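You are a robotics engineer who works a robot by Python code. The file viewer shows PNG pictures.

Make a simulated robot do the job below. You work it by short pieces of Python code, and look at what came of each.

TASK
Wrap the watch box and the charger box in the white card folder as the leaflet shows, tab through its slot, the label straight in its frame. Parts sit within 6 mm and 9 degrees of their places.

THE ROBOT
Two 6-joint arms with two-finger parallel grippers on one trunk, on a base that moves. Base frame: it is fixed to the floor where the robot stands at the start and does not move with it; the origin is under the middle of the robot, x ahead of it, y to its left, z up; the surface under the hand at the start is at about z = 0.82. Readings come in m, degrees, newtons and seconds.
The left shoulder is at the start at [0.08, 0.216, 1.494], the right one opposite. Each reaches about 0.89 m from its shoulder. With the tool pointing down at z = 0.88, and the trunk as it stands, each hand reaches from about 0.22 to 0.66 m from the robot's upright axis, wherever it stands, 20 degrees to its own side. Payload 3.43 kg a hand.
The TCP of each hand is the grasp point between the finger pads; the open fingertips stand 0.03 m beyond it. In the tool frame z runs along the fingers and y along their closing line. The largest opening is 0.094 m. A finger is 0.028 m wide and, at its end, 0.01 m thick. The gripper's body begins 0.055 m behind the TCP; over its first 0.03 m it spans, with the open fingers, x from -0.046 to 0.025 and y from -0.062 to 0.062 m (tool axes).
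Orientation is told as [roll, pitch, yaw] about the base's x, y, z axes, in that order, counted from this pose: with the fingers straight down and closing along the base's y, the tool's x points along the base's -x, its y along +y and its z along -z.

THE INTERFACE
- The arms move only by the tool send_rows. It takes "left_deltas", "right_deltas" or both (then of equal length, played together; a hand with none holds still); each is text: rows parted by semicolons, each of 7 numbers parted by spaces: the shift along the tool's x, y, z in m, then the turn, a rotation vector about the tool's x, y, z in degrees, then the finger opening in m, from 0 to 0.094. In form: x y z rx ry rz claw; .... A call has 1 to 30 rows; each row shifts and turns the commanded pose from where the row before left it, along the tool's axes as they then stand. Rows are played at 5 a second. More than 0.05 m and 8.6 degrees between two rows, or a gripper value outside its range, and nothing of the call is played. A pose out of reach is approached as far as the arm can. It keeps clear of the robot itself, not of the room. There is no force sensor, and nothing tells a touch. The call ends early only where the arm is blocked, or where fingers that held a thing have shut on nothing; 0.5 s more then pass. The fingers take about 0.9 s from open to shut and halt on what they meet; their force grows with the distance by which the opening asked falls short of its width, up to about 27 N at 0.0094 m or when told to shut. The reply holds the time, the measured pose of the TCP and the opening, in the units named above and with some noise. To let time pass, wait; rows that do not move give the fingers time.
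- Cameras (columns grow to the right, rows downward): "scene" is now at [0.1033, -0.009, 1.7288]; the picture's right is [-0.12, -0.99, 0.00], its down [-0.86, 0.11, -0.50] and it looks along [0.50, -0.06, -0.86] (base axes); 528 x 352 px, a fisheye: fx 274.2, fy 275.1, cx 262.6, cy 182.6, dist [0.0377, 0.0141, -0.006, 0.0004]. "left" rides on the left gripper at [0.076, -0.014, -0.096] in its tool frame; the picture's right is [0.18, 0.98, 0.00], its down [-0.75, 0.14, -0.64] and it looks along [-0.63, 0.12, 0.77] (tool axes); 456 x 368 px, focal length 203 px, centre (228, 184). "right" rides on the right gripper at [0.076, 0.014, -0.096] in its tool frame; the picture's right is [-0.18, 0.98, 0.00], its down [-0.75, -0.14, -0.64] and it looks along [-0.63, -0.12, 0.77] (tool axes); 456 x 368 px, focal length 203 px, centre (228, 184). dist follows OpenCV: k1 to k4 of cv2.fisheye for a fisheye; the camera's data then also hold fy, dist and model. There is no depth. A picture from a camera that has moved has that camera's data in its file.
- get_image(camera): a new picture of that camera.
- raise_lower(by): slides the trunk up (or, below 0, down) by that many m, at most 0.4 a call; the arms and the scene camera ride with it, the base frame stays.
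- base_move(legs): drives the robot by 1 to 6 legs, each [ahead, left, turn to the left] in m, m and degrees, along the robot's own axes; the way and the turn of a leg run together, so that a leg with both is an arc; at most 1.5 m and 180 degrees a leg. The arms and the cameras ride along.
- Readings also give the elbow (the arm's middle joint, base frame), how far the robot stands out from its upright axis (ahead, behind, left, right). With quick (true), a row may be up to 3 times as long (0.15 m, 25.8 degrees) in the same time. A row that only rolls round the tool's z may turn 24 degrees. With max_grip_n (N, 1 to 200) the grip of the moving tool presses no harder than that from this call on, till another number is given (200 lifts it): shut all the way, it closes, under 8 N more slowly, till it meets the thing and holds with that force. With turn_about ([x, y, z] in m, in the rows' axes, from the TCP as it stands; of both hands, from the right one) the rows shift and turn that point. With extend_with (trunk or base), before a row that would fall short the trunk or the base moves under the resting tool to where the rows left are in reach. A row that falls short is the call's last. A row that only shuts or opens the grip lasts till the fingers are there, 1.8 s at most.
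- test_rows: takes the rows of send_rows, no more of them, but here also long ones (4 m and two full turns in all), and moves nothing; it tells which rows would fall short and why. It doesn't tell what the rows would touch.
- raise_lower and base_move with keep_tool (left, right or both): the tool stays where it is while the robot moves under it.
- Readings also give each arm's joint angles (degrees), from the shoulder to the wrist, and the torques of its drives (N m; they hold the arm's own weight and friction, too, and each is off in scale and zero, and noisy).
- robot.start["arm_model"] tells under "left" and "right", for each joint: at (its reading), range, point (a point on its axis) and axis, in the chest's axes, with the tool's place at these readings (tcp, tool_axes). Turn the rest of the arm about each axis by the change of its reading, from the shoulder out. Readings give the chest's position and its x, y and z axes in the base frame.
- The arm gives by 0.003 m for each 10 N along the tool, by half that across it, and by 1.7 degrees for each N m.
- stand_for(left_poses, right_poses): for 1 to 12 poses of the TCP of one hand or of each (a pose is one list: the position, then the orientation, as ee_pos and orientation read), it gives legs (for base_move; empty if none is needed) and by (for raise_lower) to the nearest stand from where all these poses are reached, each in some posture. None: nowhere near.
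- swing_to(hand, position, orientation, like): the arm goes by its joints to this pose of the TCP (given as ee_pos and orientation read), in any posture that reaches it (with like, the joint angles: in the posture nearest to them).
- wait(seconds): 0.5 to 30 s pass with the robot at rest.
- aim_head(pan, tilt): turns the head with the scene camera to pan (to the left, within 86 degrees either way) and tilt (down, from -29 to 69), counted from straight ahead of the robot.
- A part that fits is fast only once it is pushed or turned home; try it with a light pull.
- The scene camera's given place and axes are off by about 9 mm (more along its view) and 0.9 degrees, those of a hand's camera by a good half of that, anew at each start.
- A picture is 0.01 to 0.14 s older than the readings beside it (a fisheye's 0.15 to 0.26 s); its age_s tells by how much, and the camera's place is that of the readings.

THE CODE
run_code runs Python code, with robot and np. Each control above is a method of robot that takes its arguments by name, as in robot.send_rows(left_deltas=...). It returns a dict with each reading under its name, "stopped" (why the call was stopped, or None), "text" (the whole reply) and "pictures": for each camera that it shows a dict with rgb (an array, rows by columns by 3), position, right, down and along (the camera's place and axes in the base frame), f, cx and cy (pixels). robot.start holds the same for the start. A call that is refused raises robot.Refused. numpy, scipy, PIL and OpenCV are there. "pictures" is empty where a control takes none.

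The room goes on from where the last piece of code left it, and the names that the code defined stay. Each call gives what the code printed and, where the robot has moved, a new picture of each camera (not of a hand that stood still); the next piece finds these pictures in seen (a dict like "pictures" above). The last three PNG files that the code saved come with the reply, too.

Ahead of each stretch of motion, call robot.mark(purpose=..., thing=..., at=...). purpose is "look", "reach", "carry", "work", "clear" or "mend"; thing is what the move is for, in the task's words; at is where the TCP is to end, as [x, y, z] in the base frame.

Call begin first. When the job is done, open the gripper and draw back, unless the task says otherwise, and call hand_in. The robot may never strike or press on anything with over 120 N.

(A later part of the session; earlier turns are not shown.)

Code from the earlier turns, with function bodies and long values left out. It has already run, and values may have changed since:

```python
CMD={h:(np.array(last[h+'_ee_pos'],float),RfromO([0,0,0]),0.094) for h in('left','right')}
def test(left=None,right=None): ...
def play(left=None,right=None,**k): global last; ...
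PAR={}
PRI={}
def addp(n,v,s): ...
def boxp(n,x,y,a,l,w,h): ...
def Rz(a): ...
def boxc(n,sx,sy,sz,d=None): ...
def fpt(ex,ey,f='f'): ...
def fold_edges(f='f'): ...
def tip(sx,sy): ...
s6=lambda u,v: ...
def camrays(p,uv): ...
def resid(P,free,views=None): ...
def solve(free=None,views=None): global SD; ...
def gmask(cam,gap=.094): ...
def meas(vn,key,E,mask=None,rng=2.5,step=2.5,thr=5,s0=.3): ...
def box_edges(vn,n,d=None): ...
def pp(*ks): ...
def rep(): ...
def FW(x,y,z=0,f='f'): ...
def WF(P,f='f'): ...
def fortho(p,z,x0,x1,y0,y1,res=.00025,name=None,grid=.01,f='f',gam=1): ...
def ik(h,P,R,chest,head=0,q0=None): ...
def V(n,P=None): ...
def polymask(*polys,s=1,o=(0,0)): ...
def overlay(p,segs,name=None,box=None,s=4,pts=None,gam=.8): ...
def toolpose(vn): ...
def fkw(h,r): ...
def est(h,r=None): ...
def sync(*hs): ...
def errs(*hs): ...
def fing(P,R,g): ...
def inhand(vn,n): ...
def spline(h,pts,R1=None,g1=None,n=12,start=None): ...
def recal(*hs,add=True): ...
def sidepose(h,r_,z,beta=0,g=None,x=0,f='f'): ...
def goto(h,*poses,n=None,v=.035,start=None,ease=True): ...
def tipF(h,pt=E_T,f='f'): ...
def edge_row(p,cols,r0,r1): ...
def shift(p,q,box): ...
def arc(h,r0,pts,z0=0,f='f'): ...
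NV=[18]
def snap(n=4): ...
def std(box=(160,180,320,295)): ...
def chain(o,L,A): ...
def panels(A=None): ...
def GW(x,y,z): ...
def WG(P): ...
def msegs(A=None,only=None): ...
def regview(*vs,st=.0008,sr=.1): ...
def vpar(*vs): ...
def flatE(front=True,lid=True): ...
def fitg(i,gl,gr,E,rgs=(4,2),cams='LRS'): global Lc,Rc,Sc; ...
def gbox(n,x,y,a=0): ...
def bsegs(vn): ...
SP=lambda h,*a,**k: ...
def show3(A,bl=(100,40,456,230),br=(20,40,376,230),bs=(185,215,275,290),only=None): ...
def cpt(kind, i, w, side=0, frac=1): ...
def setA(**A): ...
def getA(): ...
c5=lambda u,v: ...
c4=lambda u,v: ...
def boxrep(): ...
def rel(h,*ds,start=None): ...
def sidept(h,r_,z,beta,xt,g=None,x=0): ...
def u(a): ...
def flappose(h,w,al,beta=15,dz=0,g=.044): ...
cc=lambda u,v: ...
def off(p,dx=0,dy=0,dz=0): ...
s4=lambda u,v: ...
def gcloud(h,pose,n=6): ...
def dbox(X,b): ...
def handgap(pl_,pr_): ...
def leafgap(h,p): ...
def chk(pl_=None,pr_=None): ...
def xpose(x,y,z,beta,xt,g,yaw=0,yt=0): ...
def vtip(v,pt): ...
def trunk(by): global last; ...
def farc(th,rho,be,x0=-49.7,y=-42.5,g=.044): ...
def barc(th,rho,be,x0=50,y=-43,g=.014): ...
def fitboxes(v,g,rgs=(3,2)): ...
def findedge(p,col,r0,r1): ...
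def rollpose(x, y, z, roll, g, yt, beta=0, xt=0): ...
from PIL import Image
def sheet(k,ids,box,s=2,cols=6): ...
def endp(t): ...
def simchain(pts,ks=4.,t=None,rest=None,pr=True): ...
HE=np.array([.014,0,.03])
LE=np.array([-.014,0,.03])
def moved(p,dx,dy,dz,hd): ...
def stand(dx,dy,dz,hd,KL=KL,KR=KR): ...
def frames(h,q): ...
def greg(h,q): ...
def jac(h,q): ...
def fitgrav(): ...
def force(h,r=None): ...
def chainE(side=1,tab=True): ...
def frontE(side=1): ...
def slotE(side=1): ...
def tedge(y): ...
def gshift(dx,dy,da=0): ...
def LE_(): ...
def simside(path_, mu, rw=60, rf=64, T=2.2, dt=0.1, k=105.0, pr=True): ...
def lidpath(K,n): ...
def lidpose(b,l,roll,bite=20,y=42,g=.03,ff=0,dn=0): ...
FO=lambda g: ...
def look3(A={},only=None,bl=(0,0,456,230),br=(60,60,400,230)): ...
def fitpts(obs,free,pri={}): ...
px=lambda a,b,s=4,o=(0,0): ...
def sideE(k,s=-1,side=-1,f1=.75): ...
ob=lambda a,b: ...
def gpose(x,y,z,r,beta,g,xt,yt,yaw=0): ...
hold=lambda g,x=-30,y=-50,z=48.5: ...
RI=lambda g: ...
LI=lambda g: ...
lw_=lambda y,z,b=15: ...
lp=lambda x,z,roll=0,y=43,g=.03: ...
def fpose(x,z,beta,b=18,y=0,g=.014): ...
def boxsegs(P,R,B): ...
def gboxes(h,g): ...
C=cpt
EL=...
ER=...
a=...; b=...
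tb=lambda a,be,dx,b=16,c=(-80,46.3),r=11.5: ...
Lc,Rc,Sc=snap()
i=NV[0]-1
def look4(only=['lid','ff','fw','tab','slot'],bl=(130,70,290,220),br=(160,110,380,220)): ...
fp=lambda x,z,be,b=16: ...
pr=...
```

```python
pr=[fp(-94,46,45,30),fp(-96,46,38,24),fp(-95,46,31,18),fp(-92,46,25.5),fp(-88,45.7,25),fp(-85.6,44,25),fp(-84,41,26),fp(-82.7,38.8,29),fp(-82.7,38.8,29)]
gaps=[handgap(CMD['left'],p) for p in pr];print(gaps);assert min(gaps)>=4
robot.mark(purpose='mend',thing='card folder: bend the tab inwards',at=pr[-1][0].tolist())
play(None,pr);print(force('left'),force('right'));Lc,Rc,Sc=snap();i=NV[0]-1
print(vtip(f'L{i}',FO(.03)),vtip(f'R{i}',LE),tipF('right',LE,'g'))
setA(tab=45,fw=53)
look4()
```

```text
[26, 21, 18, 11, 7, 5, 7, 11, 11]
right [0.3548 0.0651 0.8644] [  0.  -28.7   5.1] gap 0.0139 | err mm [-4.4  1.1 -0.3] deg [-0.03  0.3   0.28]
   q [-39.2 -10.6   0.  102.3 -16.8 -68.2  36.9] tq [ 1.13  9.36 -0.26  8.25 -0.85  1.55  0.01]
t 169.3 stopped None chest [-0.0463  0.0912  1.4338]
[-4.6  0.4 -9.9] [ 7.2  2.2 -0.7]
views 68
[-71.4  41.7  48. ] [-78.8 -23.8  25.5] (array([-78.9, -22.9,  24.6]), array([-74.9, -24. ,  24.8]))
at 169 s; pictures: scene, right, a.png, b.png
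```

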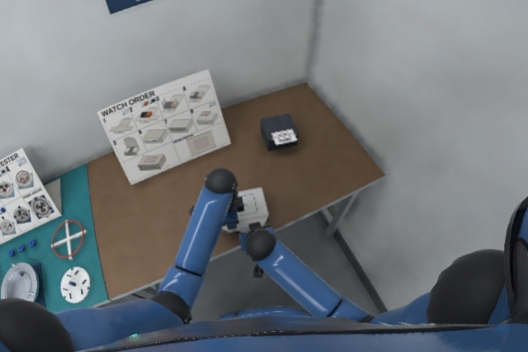

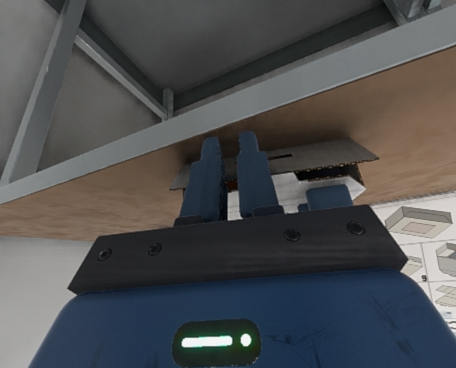

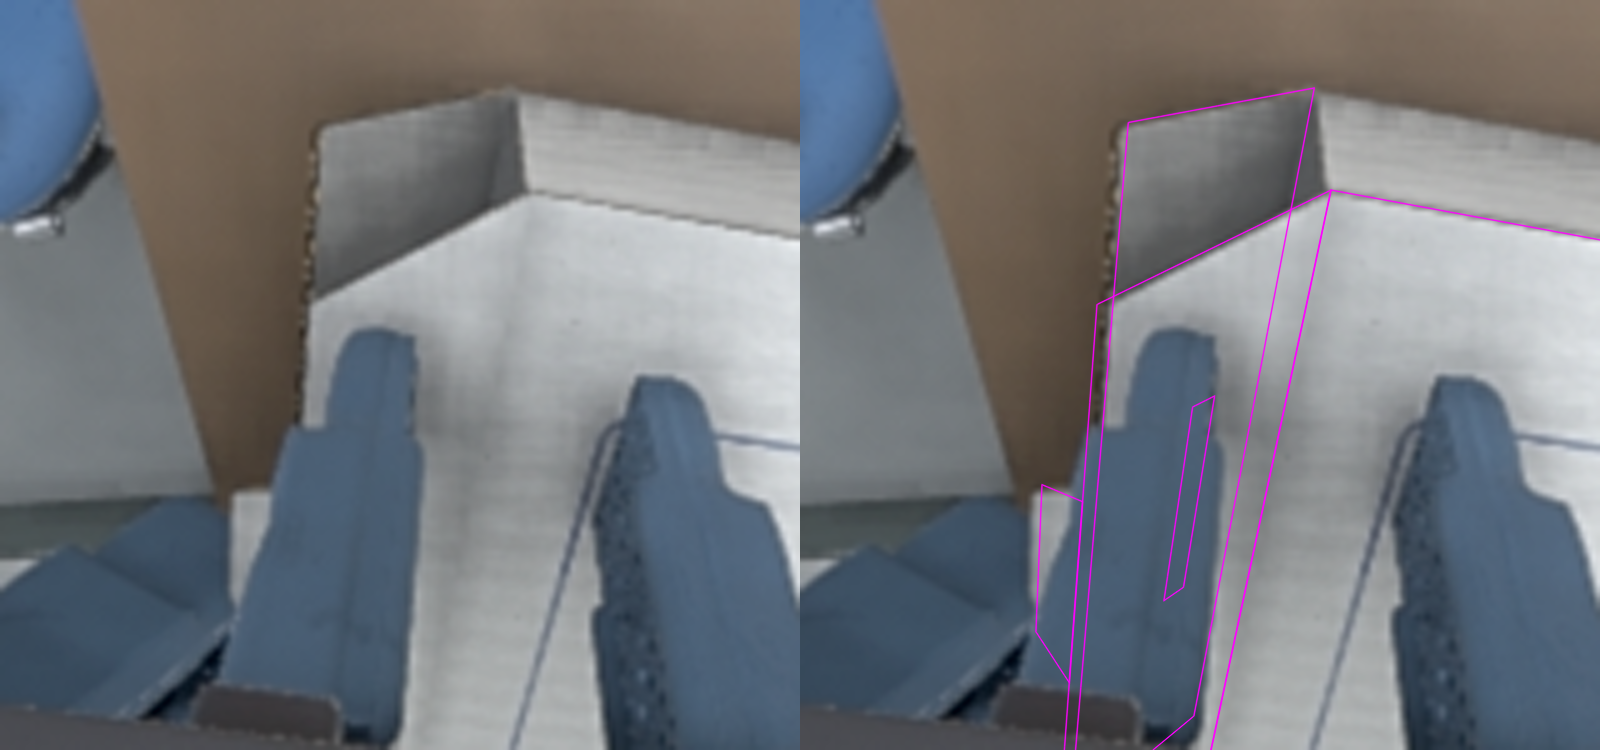

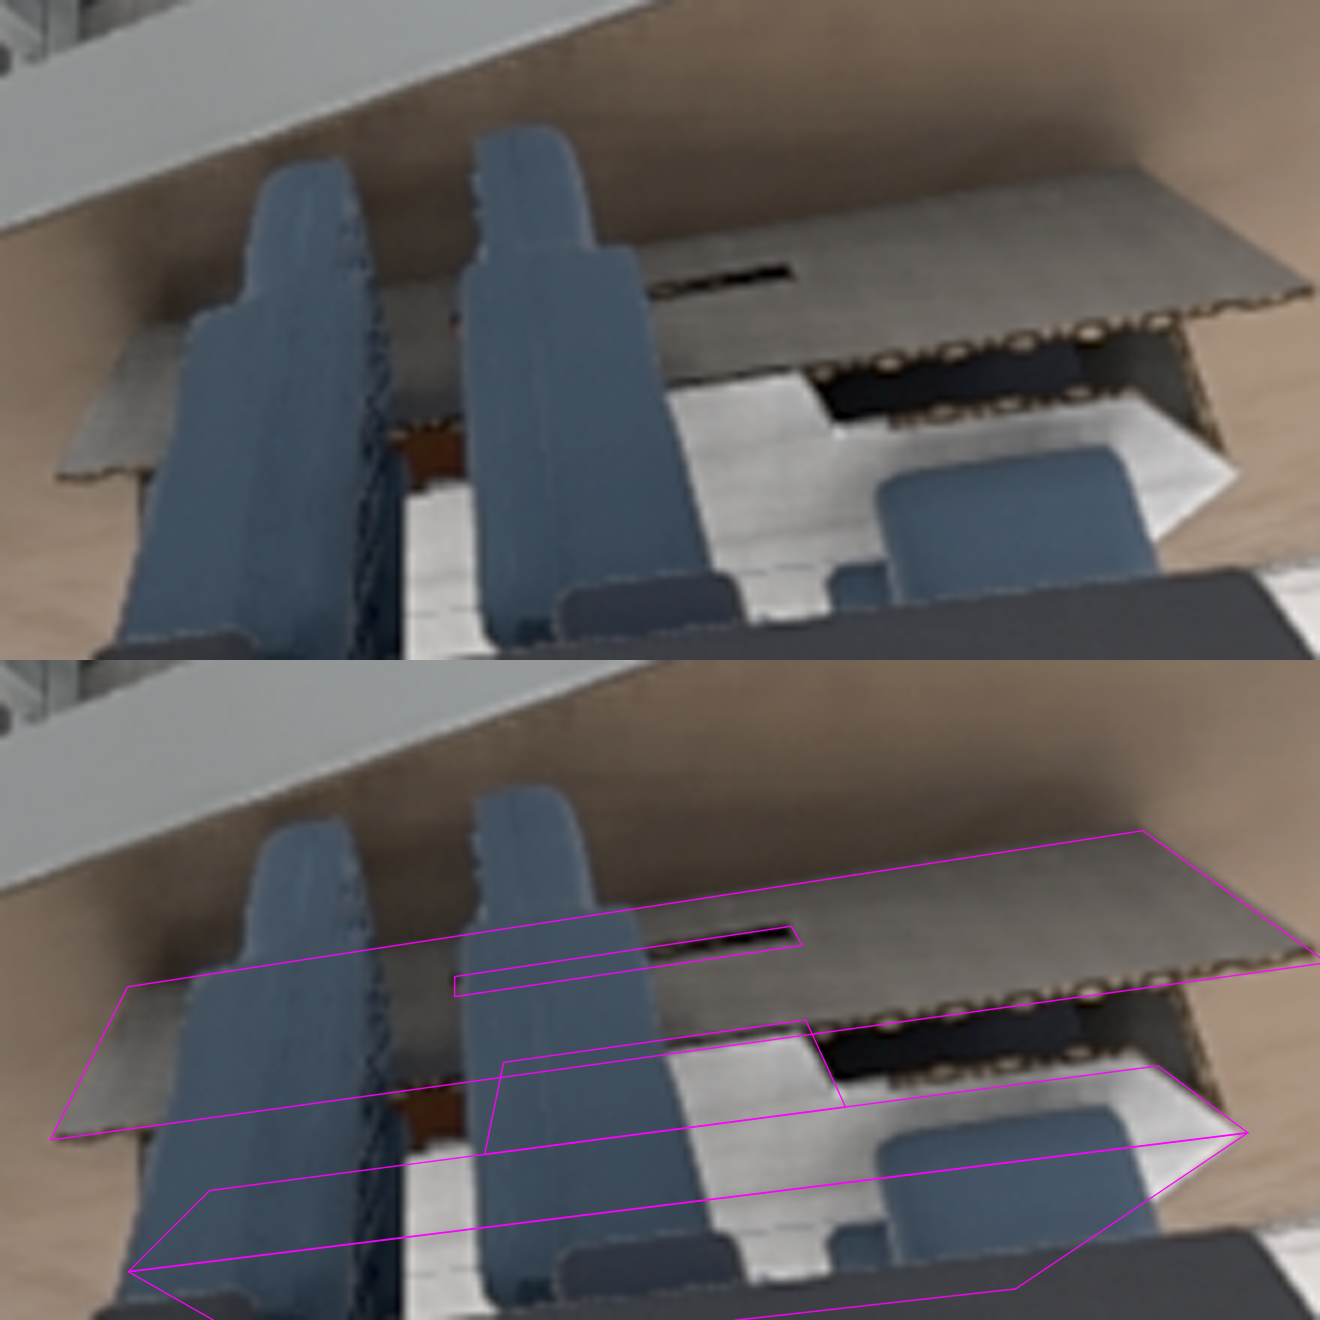

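```python
def fitfront(i,ER,free=('A_bw','A_lid','A_ff','A_tab','A_fw'),EL_=None,rgs=(3.5,2),box=(220,110,380,220)):
    global Lc,Rc
    l,r=f'L{i}',f'R{i}';regview(l,r);EL_=EL_ or EL
    for rg in rgs:
        a=meas(l,'g',EL_,None,rg);b=meas(r,'g',ER,None,rg);solve(list(free)+vpar(l,r),[l,r])
    Lc,Rc=V(l),V(r);print(getA());print('crease',WG(C('b',1,0)(PAR)).round(1),'flap end',WG(C('b',2,0)(PAR)).round(1),'tab tip',WG(C('b',3,-9)(PAR)).round(1),'L',vtip(l,FO(.03)),'R',vtip(r,LE))
    P,R=toolpose(r);print('tab tip in right tool',(R.T@(C('b',3,-9,-1)(PAR)-P)*1000).round(1))
    overlay(Lc,EL_,'a.png',(130,70,400,230),5,a);overlay(Rc,ER,'b.png',box,8,b)
ER2=[(C('b',2,78.5,-1,0),C('b',2,56.4,-1)),(C('b',2,56.4,-1),C('b',2,32,-1)),(C('b',3,17.5,-1),C('b',3,5,-1)),(C('b',3,21.5,-1,0),C('b',3,17.5,-1))]+ER[3:]
setA(tab=33,bw=86.5,lid=93.2,ff=2)
fitfront(68,ER2)
```

```text
cost 75.3 n 312
cost 63.1 n 311
{'lw': 90.0, 'lf': 90.0, 'rw': 90.0, 'rf': 90.0, 'fw': 52.5, 'bw': 86.1, 'lid': 93.5, 'ff': 7.3, 'tab': 14.9}
crease [-49.4  -0.   47.2] flap end [-78.1   0.   43.7] tab tip [-88.6  -9.   39.4] L [-71.5  41.4  47.2] R [-78.6 -23.5  24.9]
tab tip in right tool [-12.3  14.5  11.6]
at 169 s; pictures: a.png, b.png
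```

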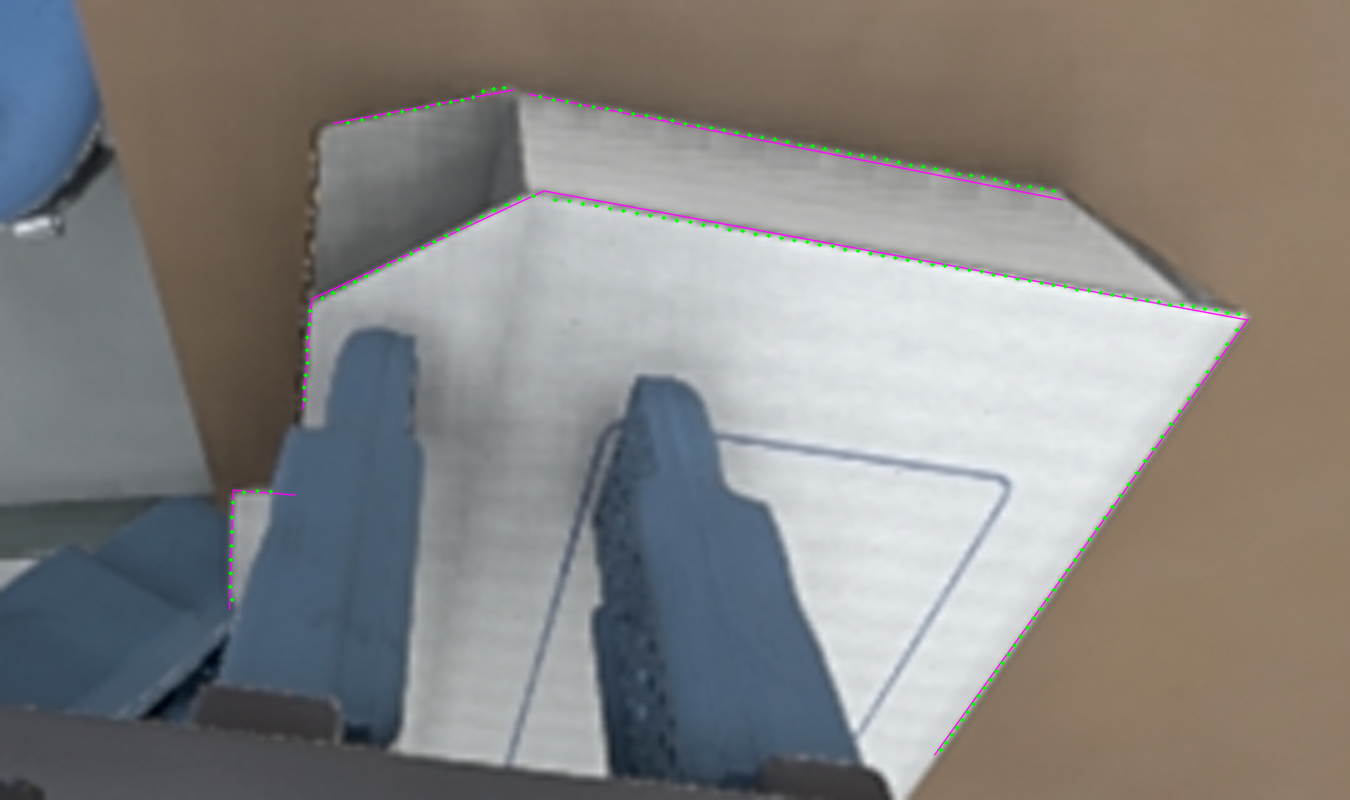

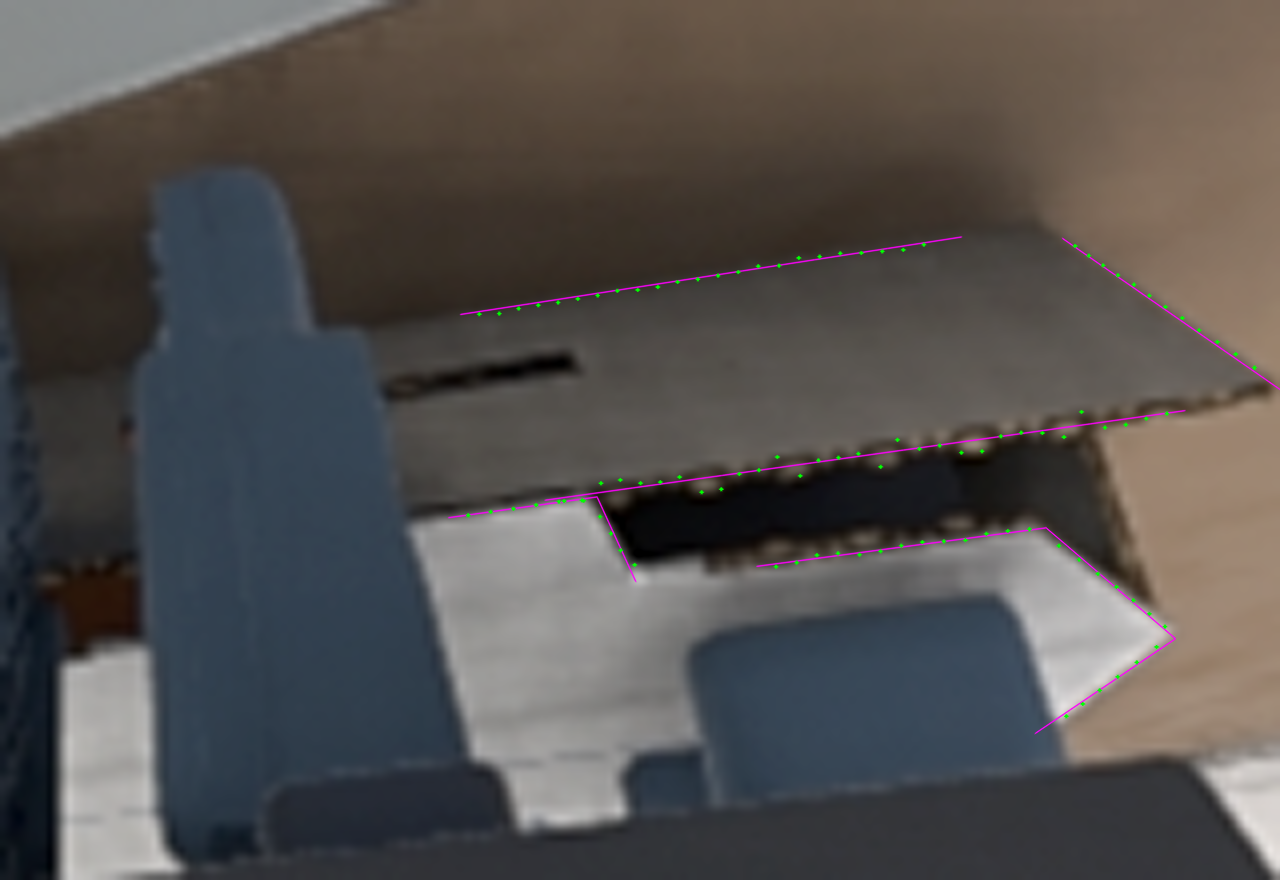

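```python
tb=lambda a,be,dx=4.5,b=18.4,c=(-78.4,46.2),r=11.5:fpose(c[0]-r*u(a)[0]+dx,c[1]-r*u(a)[1],be,b,y=-24)
pr=[tb(a,b) for a,b in((48,36),(62,43),(76,48.5),(92,51),(108,53),(108,53))]
chk(None,pr);test(None,pr);print([WG(p[0]+p[1]@HE).round(1)[2] for p in pr])
robot.mark(purpose='work',thing='card folder: bend the tab inwards',at=pr[-1][0].tolist())
play(rel('left',(-1,0,-1.5)),pr);print(force('left'),force('right'));Lc,Rc,Sc=snap();i=NV[0]-1
print(vtip(f'L{i}',FO(.03)),vtip(f'R{i}',LE),tipF('right',LE,'g'))
setA(tab=103,fw=70,ff=3)
look4()
```

```text
hand gap [18, 22, 26, 28, 28, 28]
leaflet [290, 290, 290, 290, 290, 290]
lowest [[42, 42, 42, 42, 42, 42], [6, 3, 2, 1, 1, 1]]
every row is in reach
[np.float64(6.3), np.float64(3.5), np.float64(1.9), np.float64(1.4), np.float64(1.8), np.float64(1.8)]
left [0.4083 0.1346 0.8978] [  0.8  -0.1 -84.9] gap 0.0314 | err mm [ 2.3 -0.9  6.4] deg [-0.03 -0.81  0.17]
   q [-24.5   8.3   0.   92.2  -0.3 -99.7 -60.2] tq [-1.2   2.85  0.38  1.22  1.   -1.02 -0.17]
right [0.3678 0.0647 0.8491] [  0.2 -52.8   4.6] gap 0.0138 | err mm [-5.  -0.4 -2.4] deg [ 0.1   0.21 -0.06]
   q [-46.2 -14.9   0.   92.9 -48.2 -44.5  66.5] tq [ 1.91 11.27 -0.4  10.44 -1.55  1.43  0.03]
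t 170.8 stopped None chest [-0.0462  0.0913  1.4338]
[ -6.1  -1.7 -15. ] [5.1 3.4 1.8]
views 69
[-69.5  41.2  48.5] [-60.2 -23.6  22.3] (array([-60.9, -23.5,  21.7]), array([-55.7, -24. ,  24.2]))
at 171 s; pictures: scene, right, a.png, b.png
```

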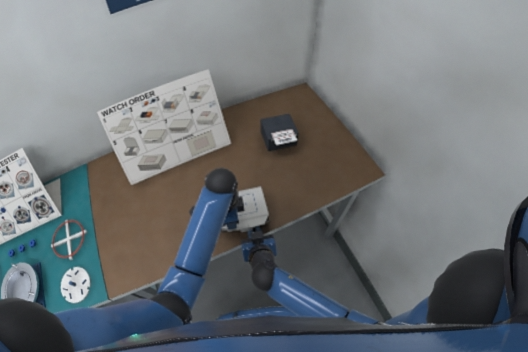

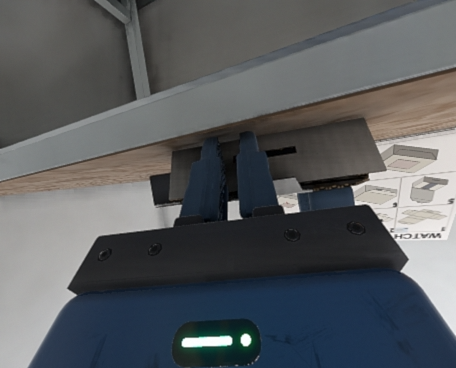

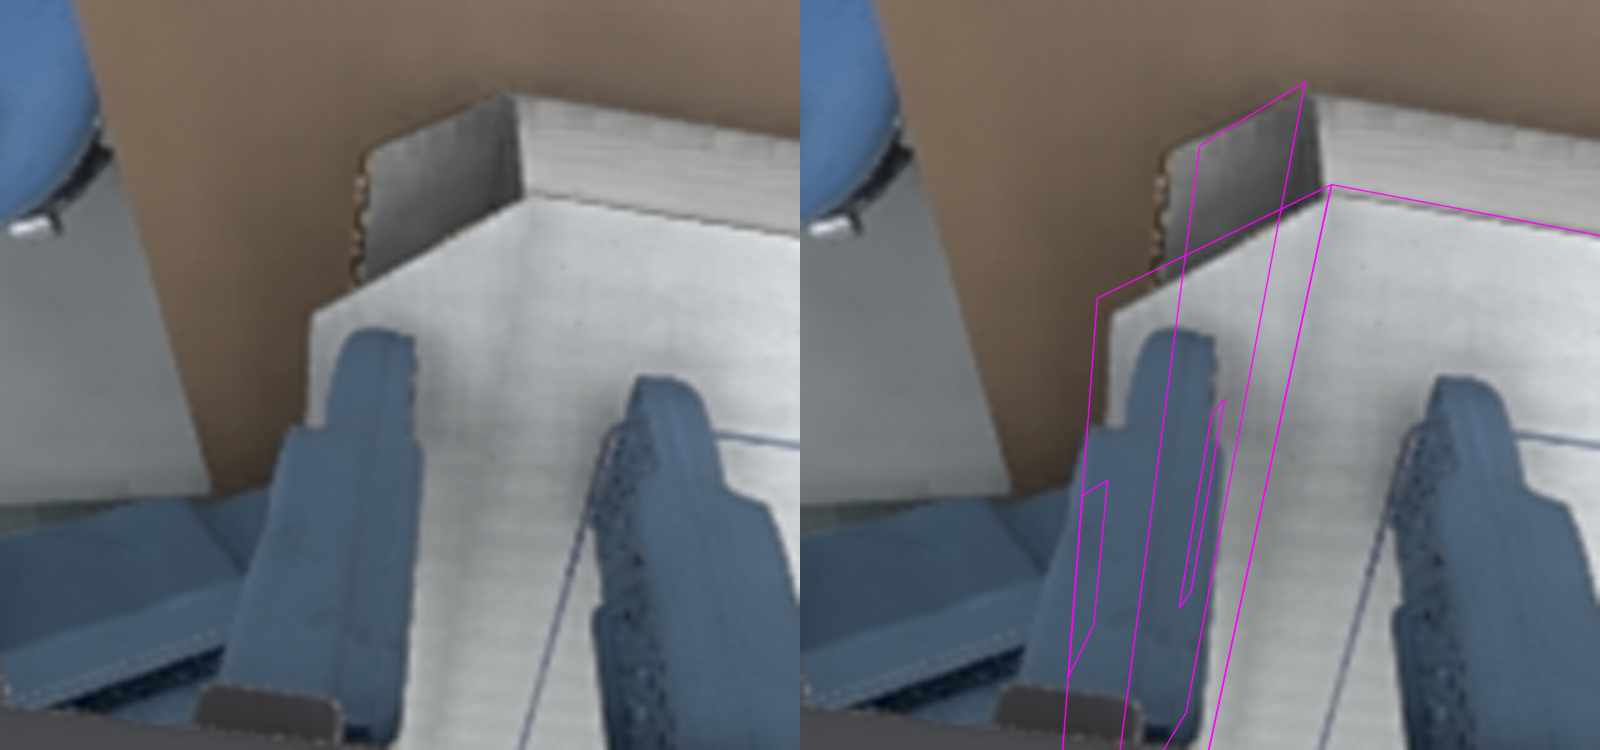

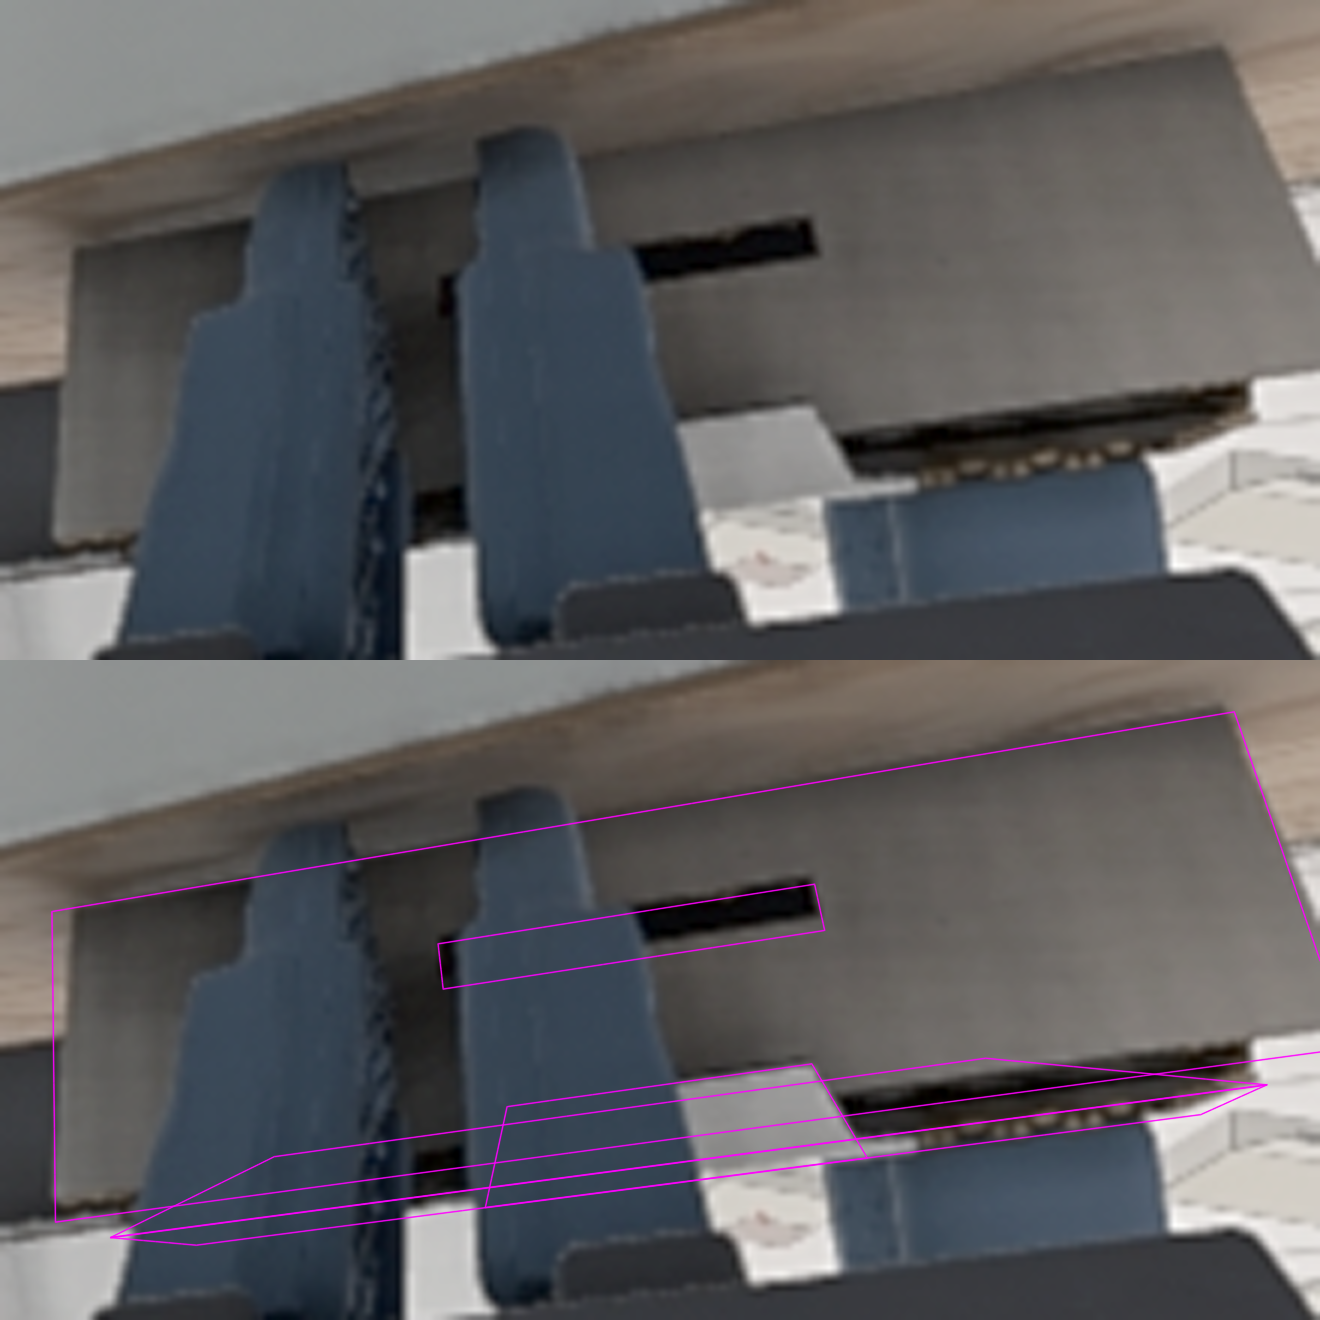

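```python
ER3=[(C('b',3,17.5,-1),C('b',3,3,-1)),(C('b',3,21.5,-1,0),C('b',3,17.5,-1)),(C('b',2,14,-1),C('b',2,3,-1)),(C('f',0,78.5,-1,.1),C('f',0,78.5,-1)),(C('f',0,-78.5,-1,.1),C('f',0,-78.5,-1)),(C('f',0,78,-1),C('f',0,25,-1)),(C('f',0,75,-1,0),C('f',0,5,-1,0)),(C('f',0,-75,-1,0),C('f',0,-55,-1,0))]
gshift(1.2,0);setA(tab=90,ff=0,fw=65,bw=85.5,lid=94)
fitfront(69,ER3,('gx','gy','ga','A_bw','A_lid','A_ff','A_tab','A_fw'),box=(160,110,400,220))
```

```text
cost 78.1 n 326
cost 46.1 n 326
{'lw': 90.0, 'lf': 90.0, 'rw': 90.0, 'rf': 90.0, 'fw': 64.2, 'bw': 85.2, 'lid': 93.3, 'ff': 7.7, 'tab': 63.3}
crease [-48.5  -0.   49.4] flap end [-77.3   0.   46.3] tab tip [-80.9  -9.   35.9] L [-71.3  41.9  47.6] R [-64.5 -23.7  22.8]
tab tip in right tool [-14.   14.3   7.8]
at 171 s; pictures: a.png, b.png
```

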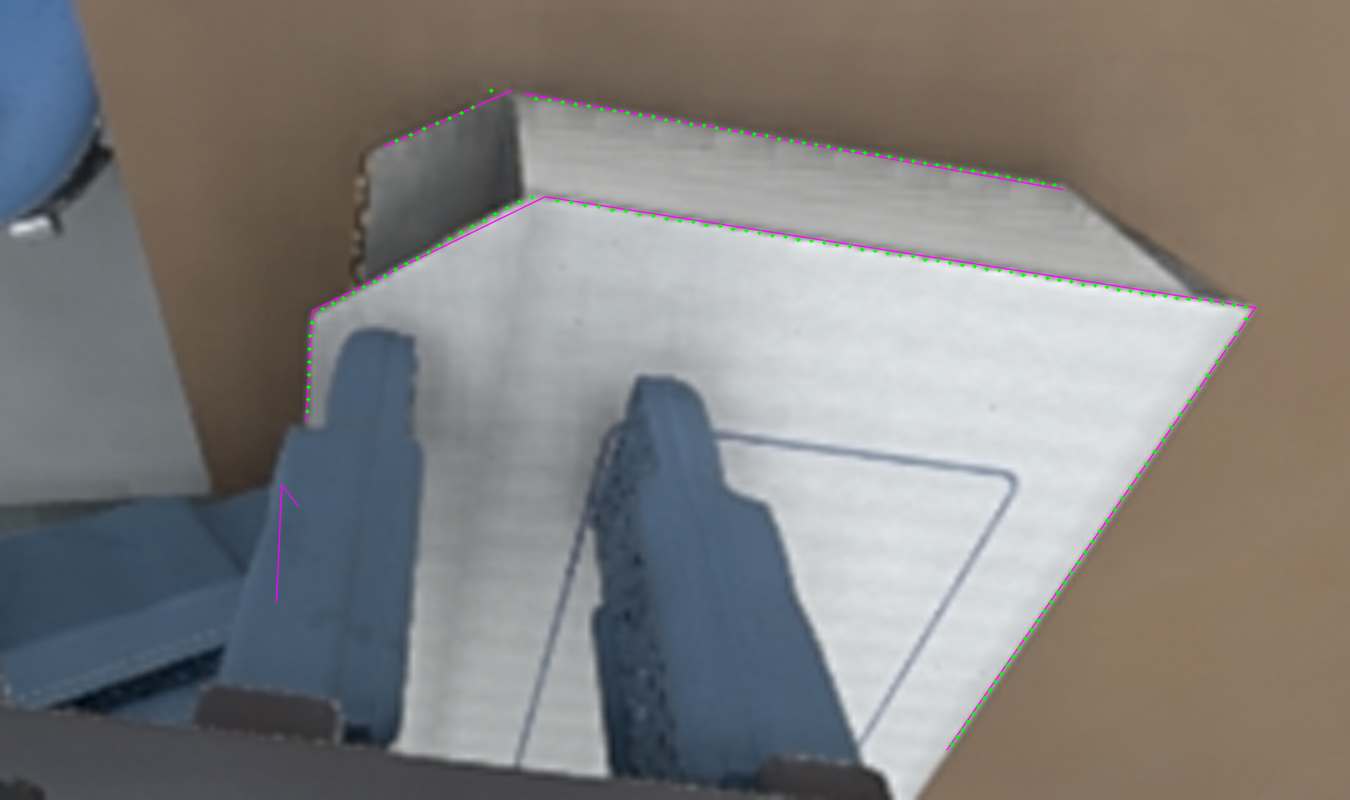

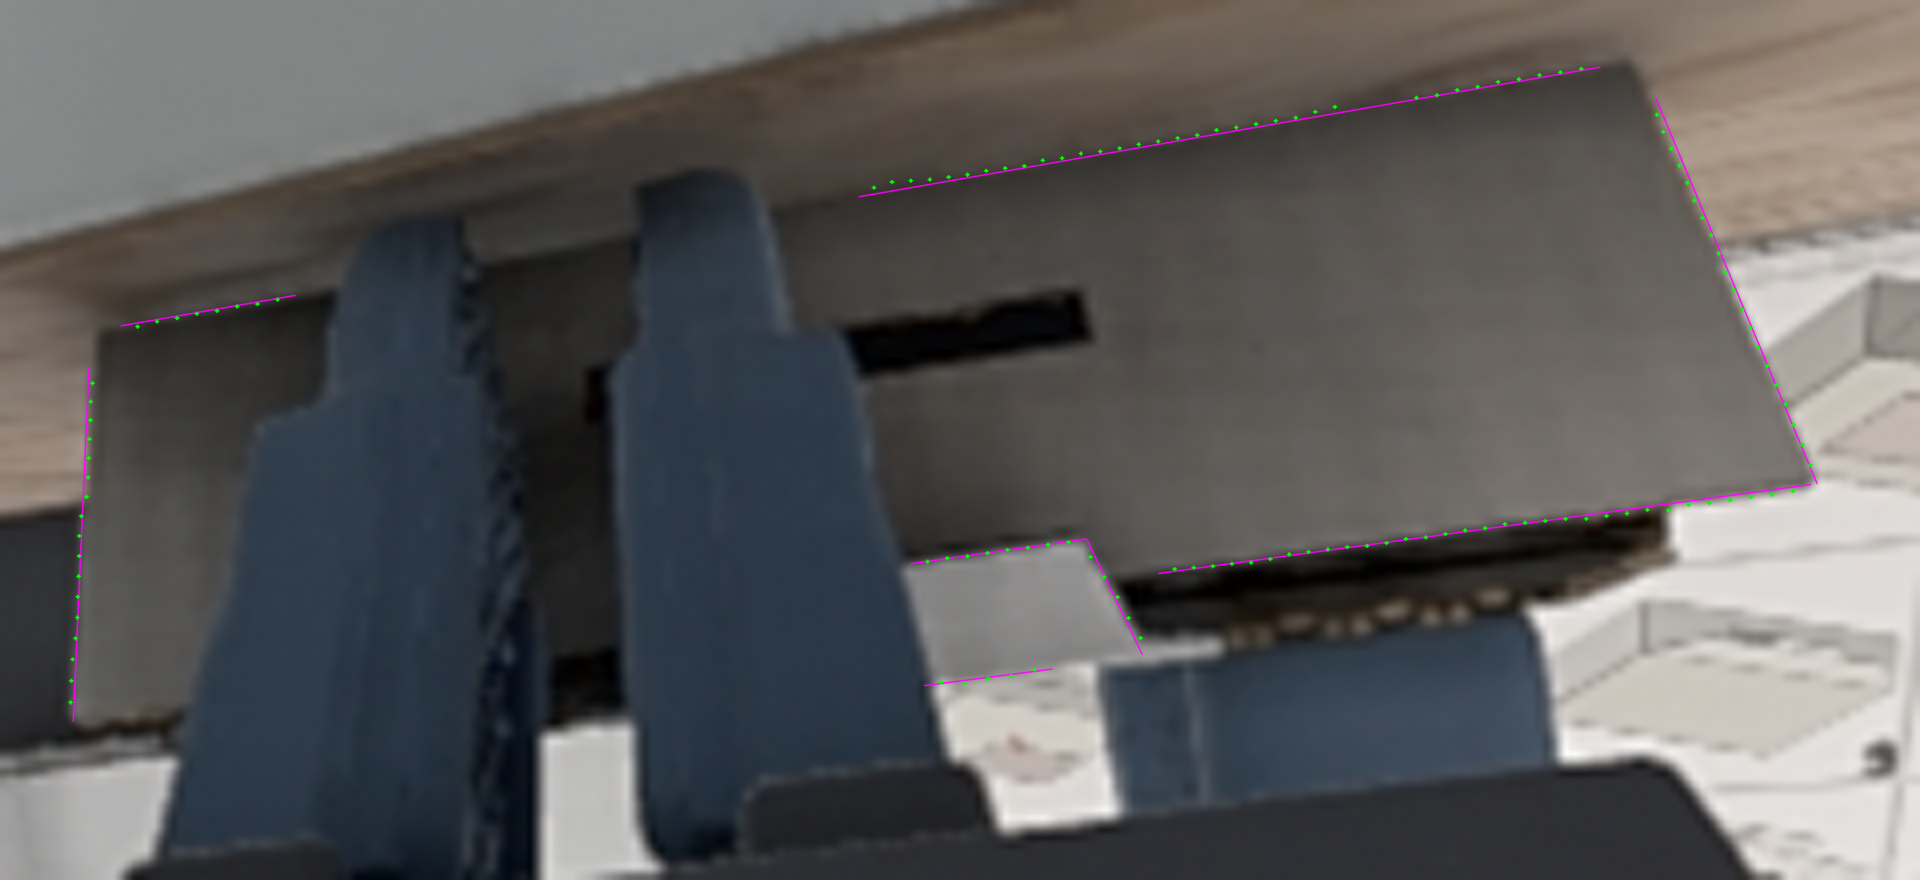

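```python
print(tipF('right',LE,'g'),WF(GW(0,0,0))*1000,np.degrees(PAR['ga']))
o=WG(CMD['right'][0]+CMD['right'][1]@LE)-vtip('R69',LE);print(o)
K=np.array([(-64.5,22.8,53),(-60.5,23.2,54),(-56.8,24.2,55),(-54.6,25.8,56)]);K=np.c_[[np.interp(np.linspace(0,3,10)[1:],range(4),K[:,j]) for j in range(3)]].T
pr=[CMD['right']]*3+[xpose(x+o[0],-24,z+o[2],b,-14,.014) for x,z,b in K];pr+=pr[-1:]
test(None,pr)
play(rel('left',(-.5,0,-2),(-.5,0,-2)),pr);print(force('left'),force('right'));Lc,Rc,Sc=snap();i=NV[0]-1
setA(tab=112,fw=83)
EL2=EL[:4]+EL[6:];ER4=ER3[:5]+ER3[6:]
fitfront(i,ER4,('gx','gy','ga','A_bw','A_lid','A_ff','A_tab','A_fw'),EL2,rgs=(4,2),box=(160,110,400,220));print(WF(GW(0,0,0))*1000,np.degrees(PAR['ga']))
```

```text
(array([-64.7, -23.3,  21.7]), array([-59.4, -23.9,  24.2])) [-34.701    6.8029   0.    ] 6.203751988609581
[ 5.0606 -0.2041  1.3895]
every row is in reach
left [0.4106 0.1331 0.8995] [  0.6  -0.4 -84.6] gap 0.03 | err mm [ 5.6 -2.3 12.1] deg [-0.34 -0.63  0.47]
   q [-24.4   8.5   0.   92.    0.  -99.9 -59.9] tq [-1.43 -0.41  0.23 -1.79  0.93 -0.77 -0.28]
right [0.3782 0.0641 0.8483] [ -0.2 -55.3   6.4] gap 0.0137 | err mm [-4.2 -1.2 -4.5] deg [-0.19  0.68  0.03]
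   q [-44.5 -14.4   0.   91.  -51.3 -40.5  67.5] tq [ 0.92 13.27 -0.58 12.76 -1.72  1.83  0.01]
t 173.6 stopped None chest [-0.0459  0.0912  1.4338]
[ -5.1  -2.  -24.9] [3.5 4.5 5.9]
views 70
cost 94.6 n 279
cost 78.7 n 298
{'lw': 90.0, 'lf': 90.0, 'rw': 90.0, 'rf': 90.0, 'fw': 85.7, 'bw': 87.1, 'lid': 92.5, 'ff': 2.8, 'tab': 98.7}
crease [-50.2  -0.   47.3] flap end [-79.1   0.   46.1] tab tip [-76.4  -9.   35.4] L [-74.1  43.2  47.8] R [-55.6 -23.6  23. ]
tab tip in right tool [-11.2  13.4   4.6]
[-33.0082   9.1264   0.    ] 9.26063582119572
at 174 s; pictures: scene, right, a.png, b.png
```

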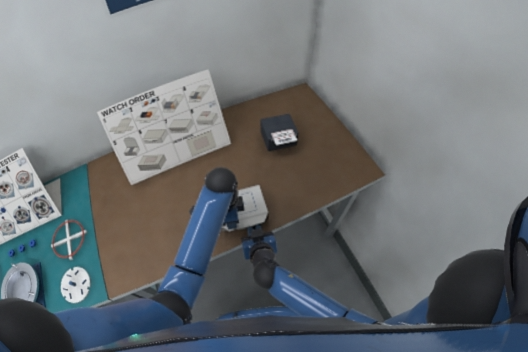

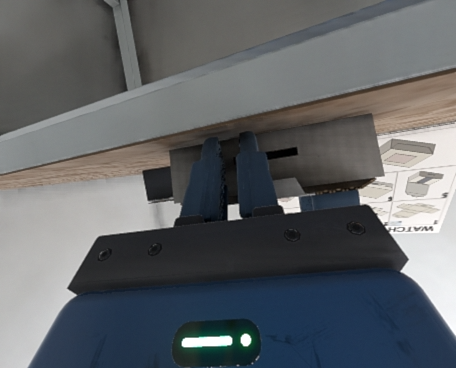

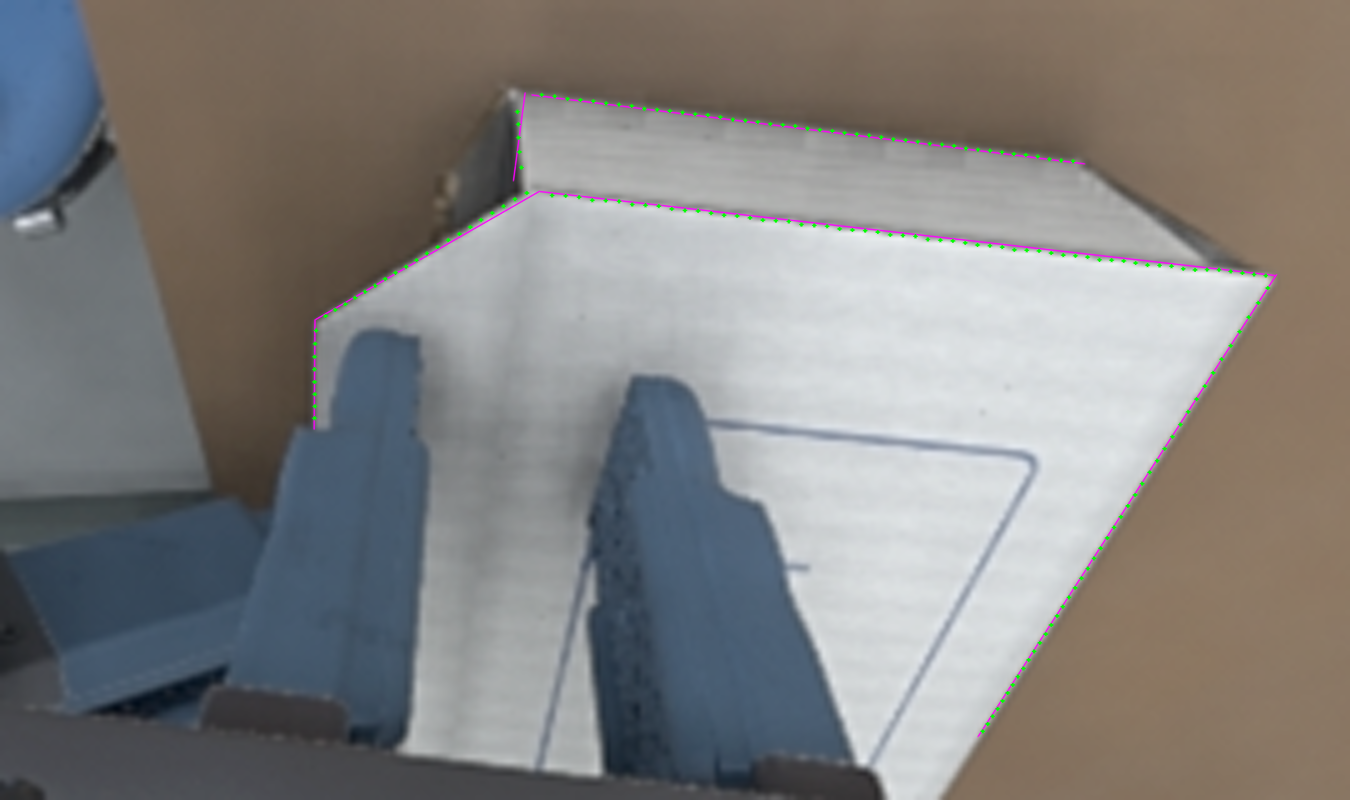

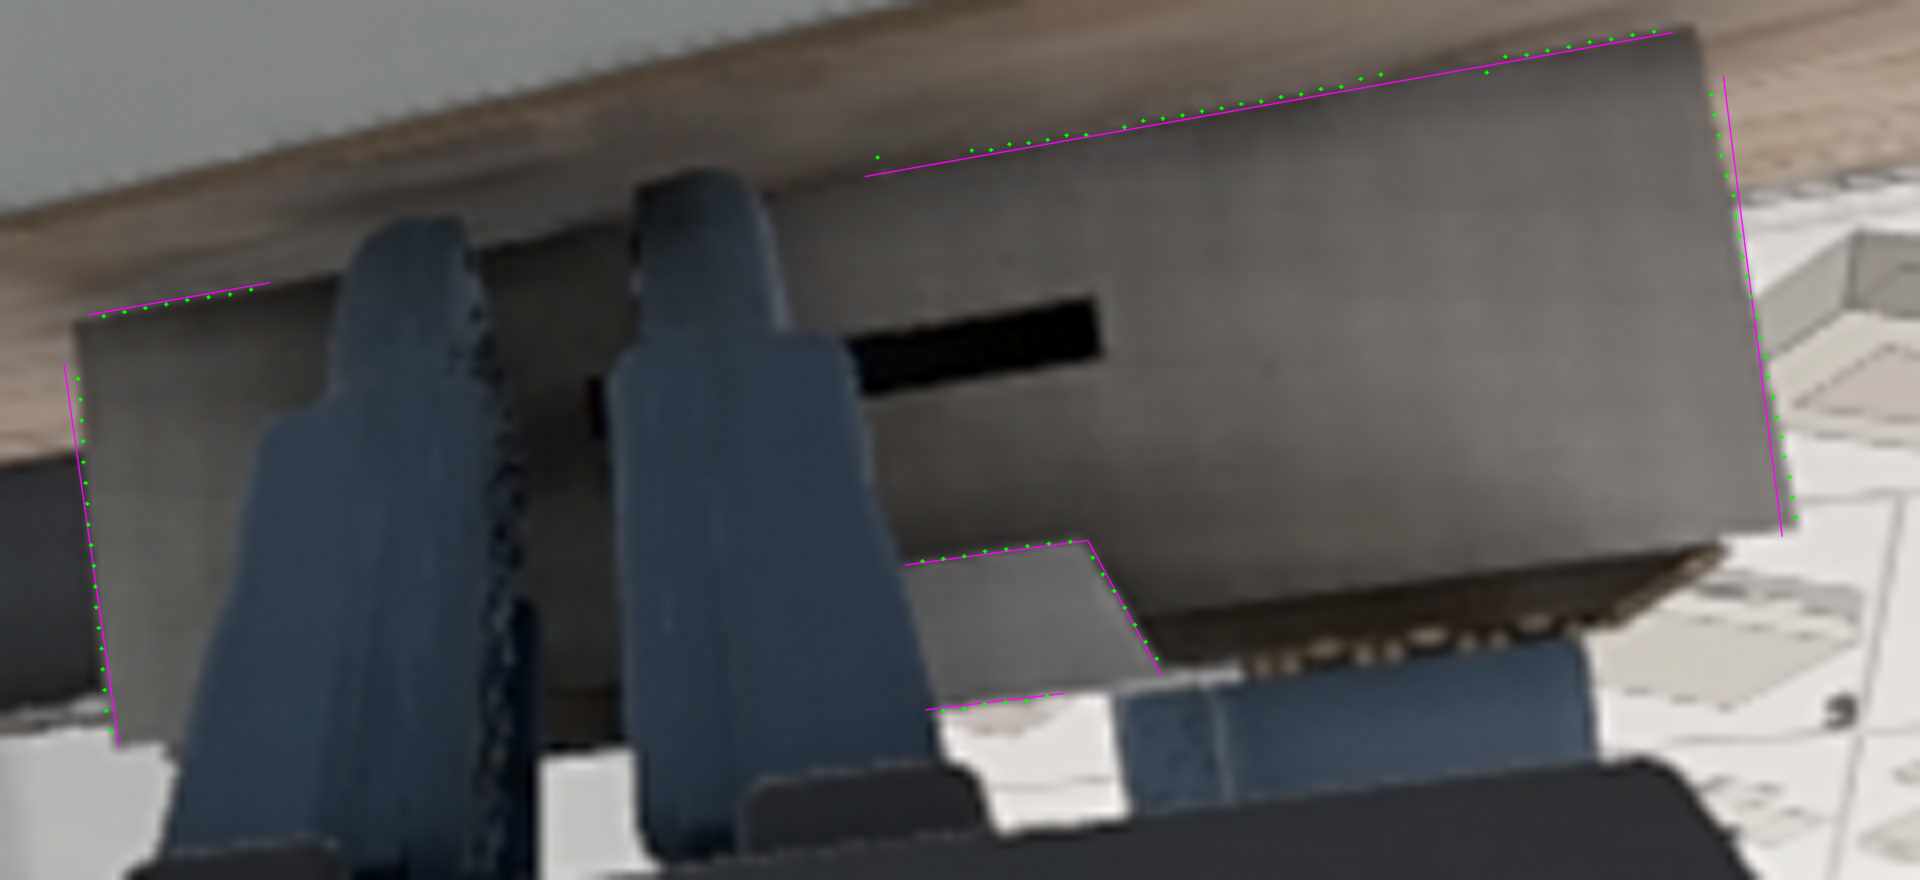

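```python
W=77.4
def ERf(top=False,tab=True):
    E=[(C('b',3,17.5,-1),C('b',3,3,-1)),(C('b',3,21.5,-1,0),C('b',3,17.5,-1)),(C('b',2,14,-1),C('b',2,3,-1))] if tab else []
    return E+[(C('f',0,W,-1,.1),C('f',0,W,-1)),(C('f',0,-W,-1,.1),C('f',0,-W,-1)),(C('f',0,75,-1,0),C('f',0,5,-1,0)),(C('f',0,-75,-1,0),C('f',0,-55,-1,0)),(C('f',0,23,-1,20.8/45),C('f',0,3,-1,20.8/45))]+([(C('f',0,W,-1),C('f',0,25,-1))] if top else [])
EL2=EL[:4]+[(C('f',0,W,-1,.15),C('f',0,W,-1,.9))]+EL[7:]
setA(fw=77,tab=90)
fitfront(70,ERf(),('gx','gy','ga','A_bw','A_lid','A_ff','A_tab','A_fw'),EL2,rgs=(2.5,1.5),box=(160,110,400,220));print(WF(GW(0,0,0))*1000,np.degrees(PAR['ga']))
P,R=toolpose('R70');print('crease in tool',(R.T@(C('b',2,-9)(PAR)-P)*1000).round(1),tipF('right',LE,'g'),vtip('R70',HE))
Image.fromarray(np.vstack([overlay(globals()[f'R{j}'],[],None,(150,105,400,215),6,gam=.7) for j in(69,70)])).save('c.png')
```

```text
cost 83.6 n 303
cost 59.3 n 303
{'lw': 90.0, 'lf': 90.0, 'rw': 90.0, 'rf': 90.0, 'fw': 80.0, 'bw': 83.5, 'lid': 95.7, 'ff': 3.6, 'tab': 96.1}
crease [-47.2   0.   47.8] flap end [-76.2   0.   46.3] tab tip [-73.9  -9.   35.5] L [-71.2  42.8  47.5] R [-55.6 -23.8  22.8]
tab tip in right tool [-12.9  13.9   6.4]
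[-34.4531   9.219    0.    ] 9.078664970784372
crease in tool [-21.2  13.8  -0.9] (array([-55.6, -23.7,  22.2]), array([-51.1, -23.9,  27.2])) [-71.5 -23.   -0.2]
at 174 s; pictures: a.png, b.png, c.png
```

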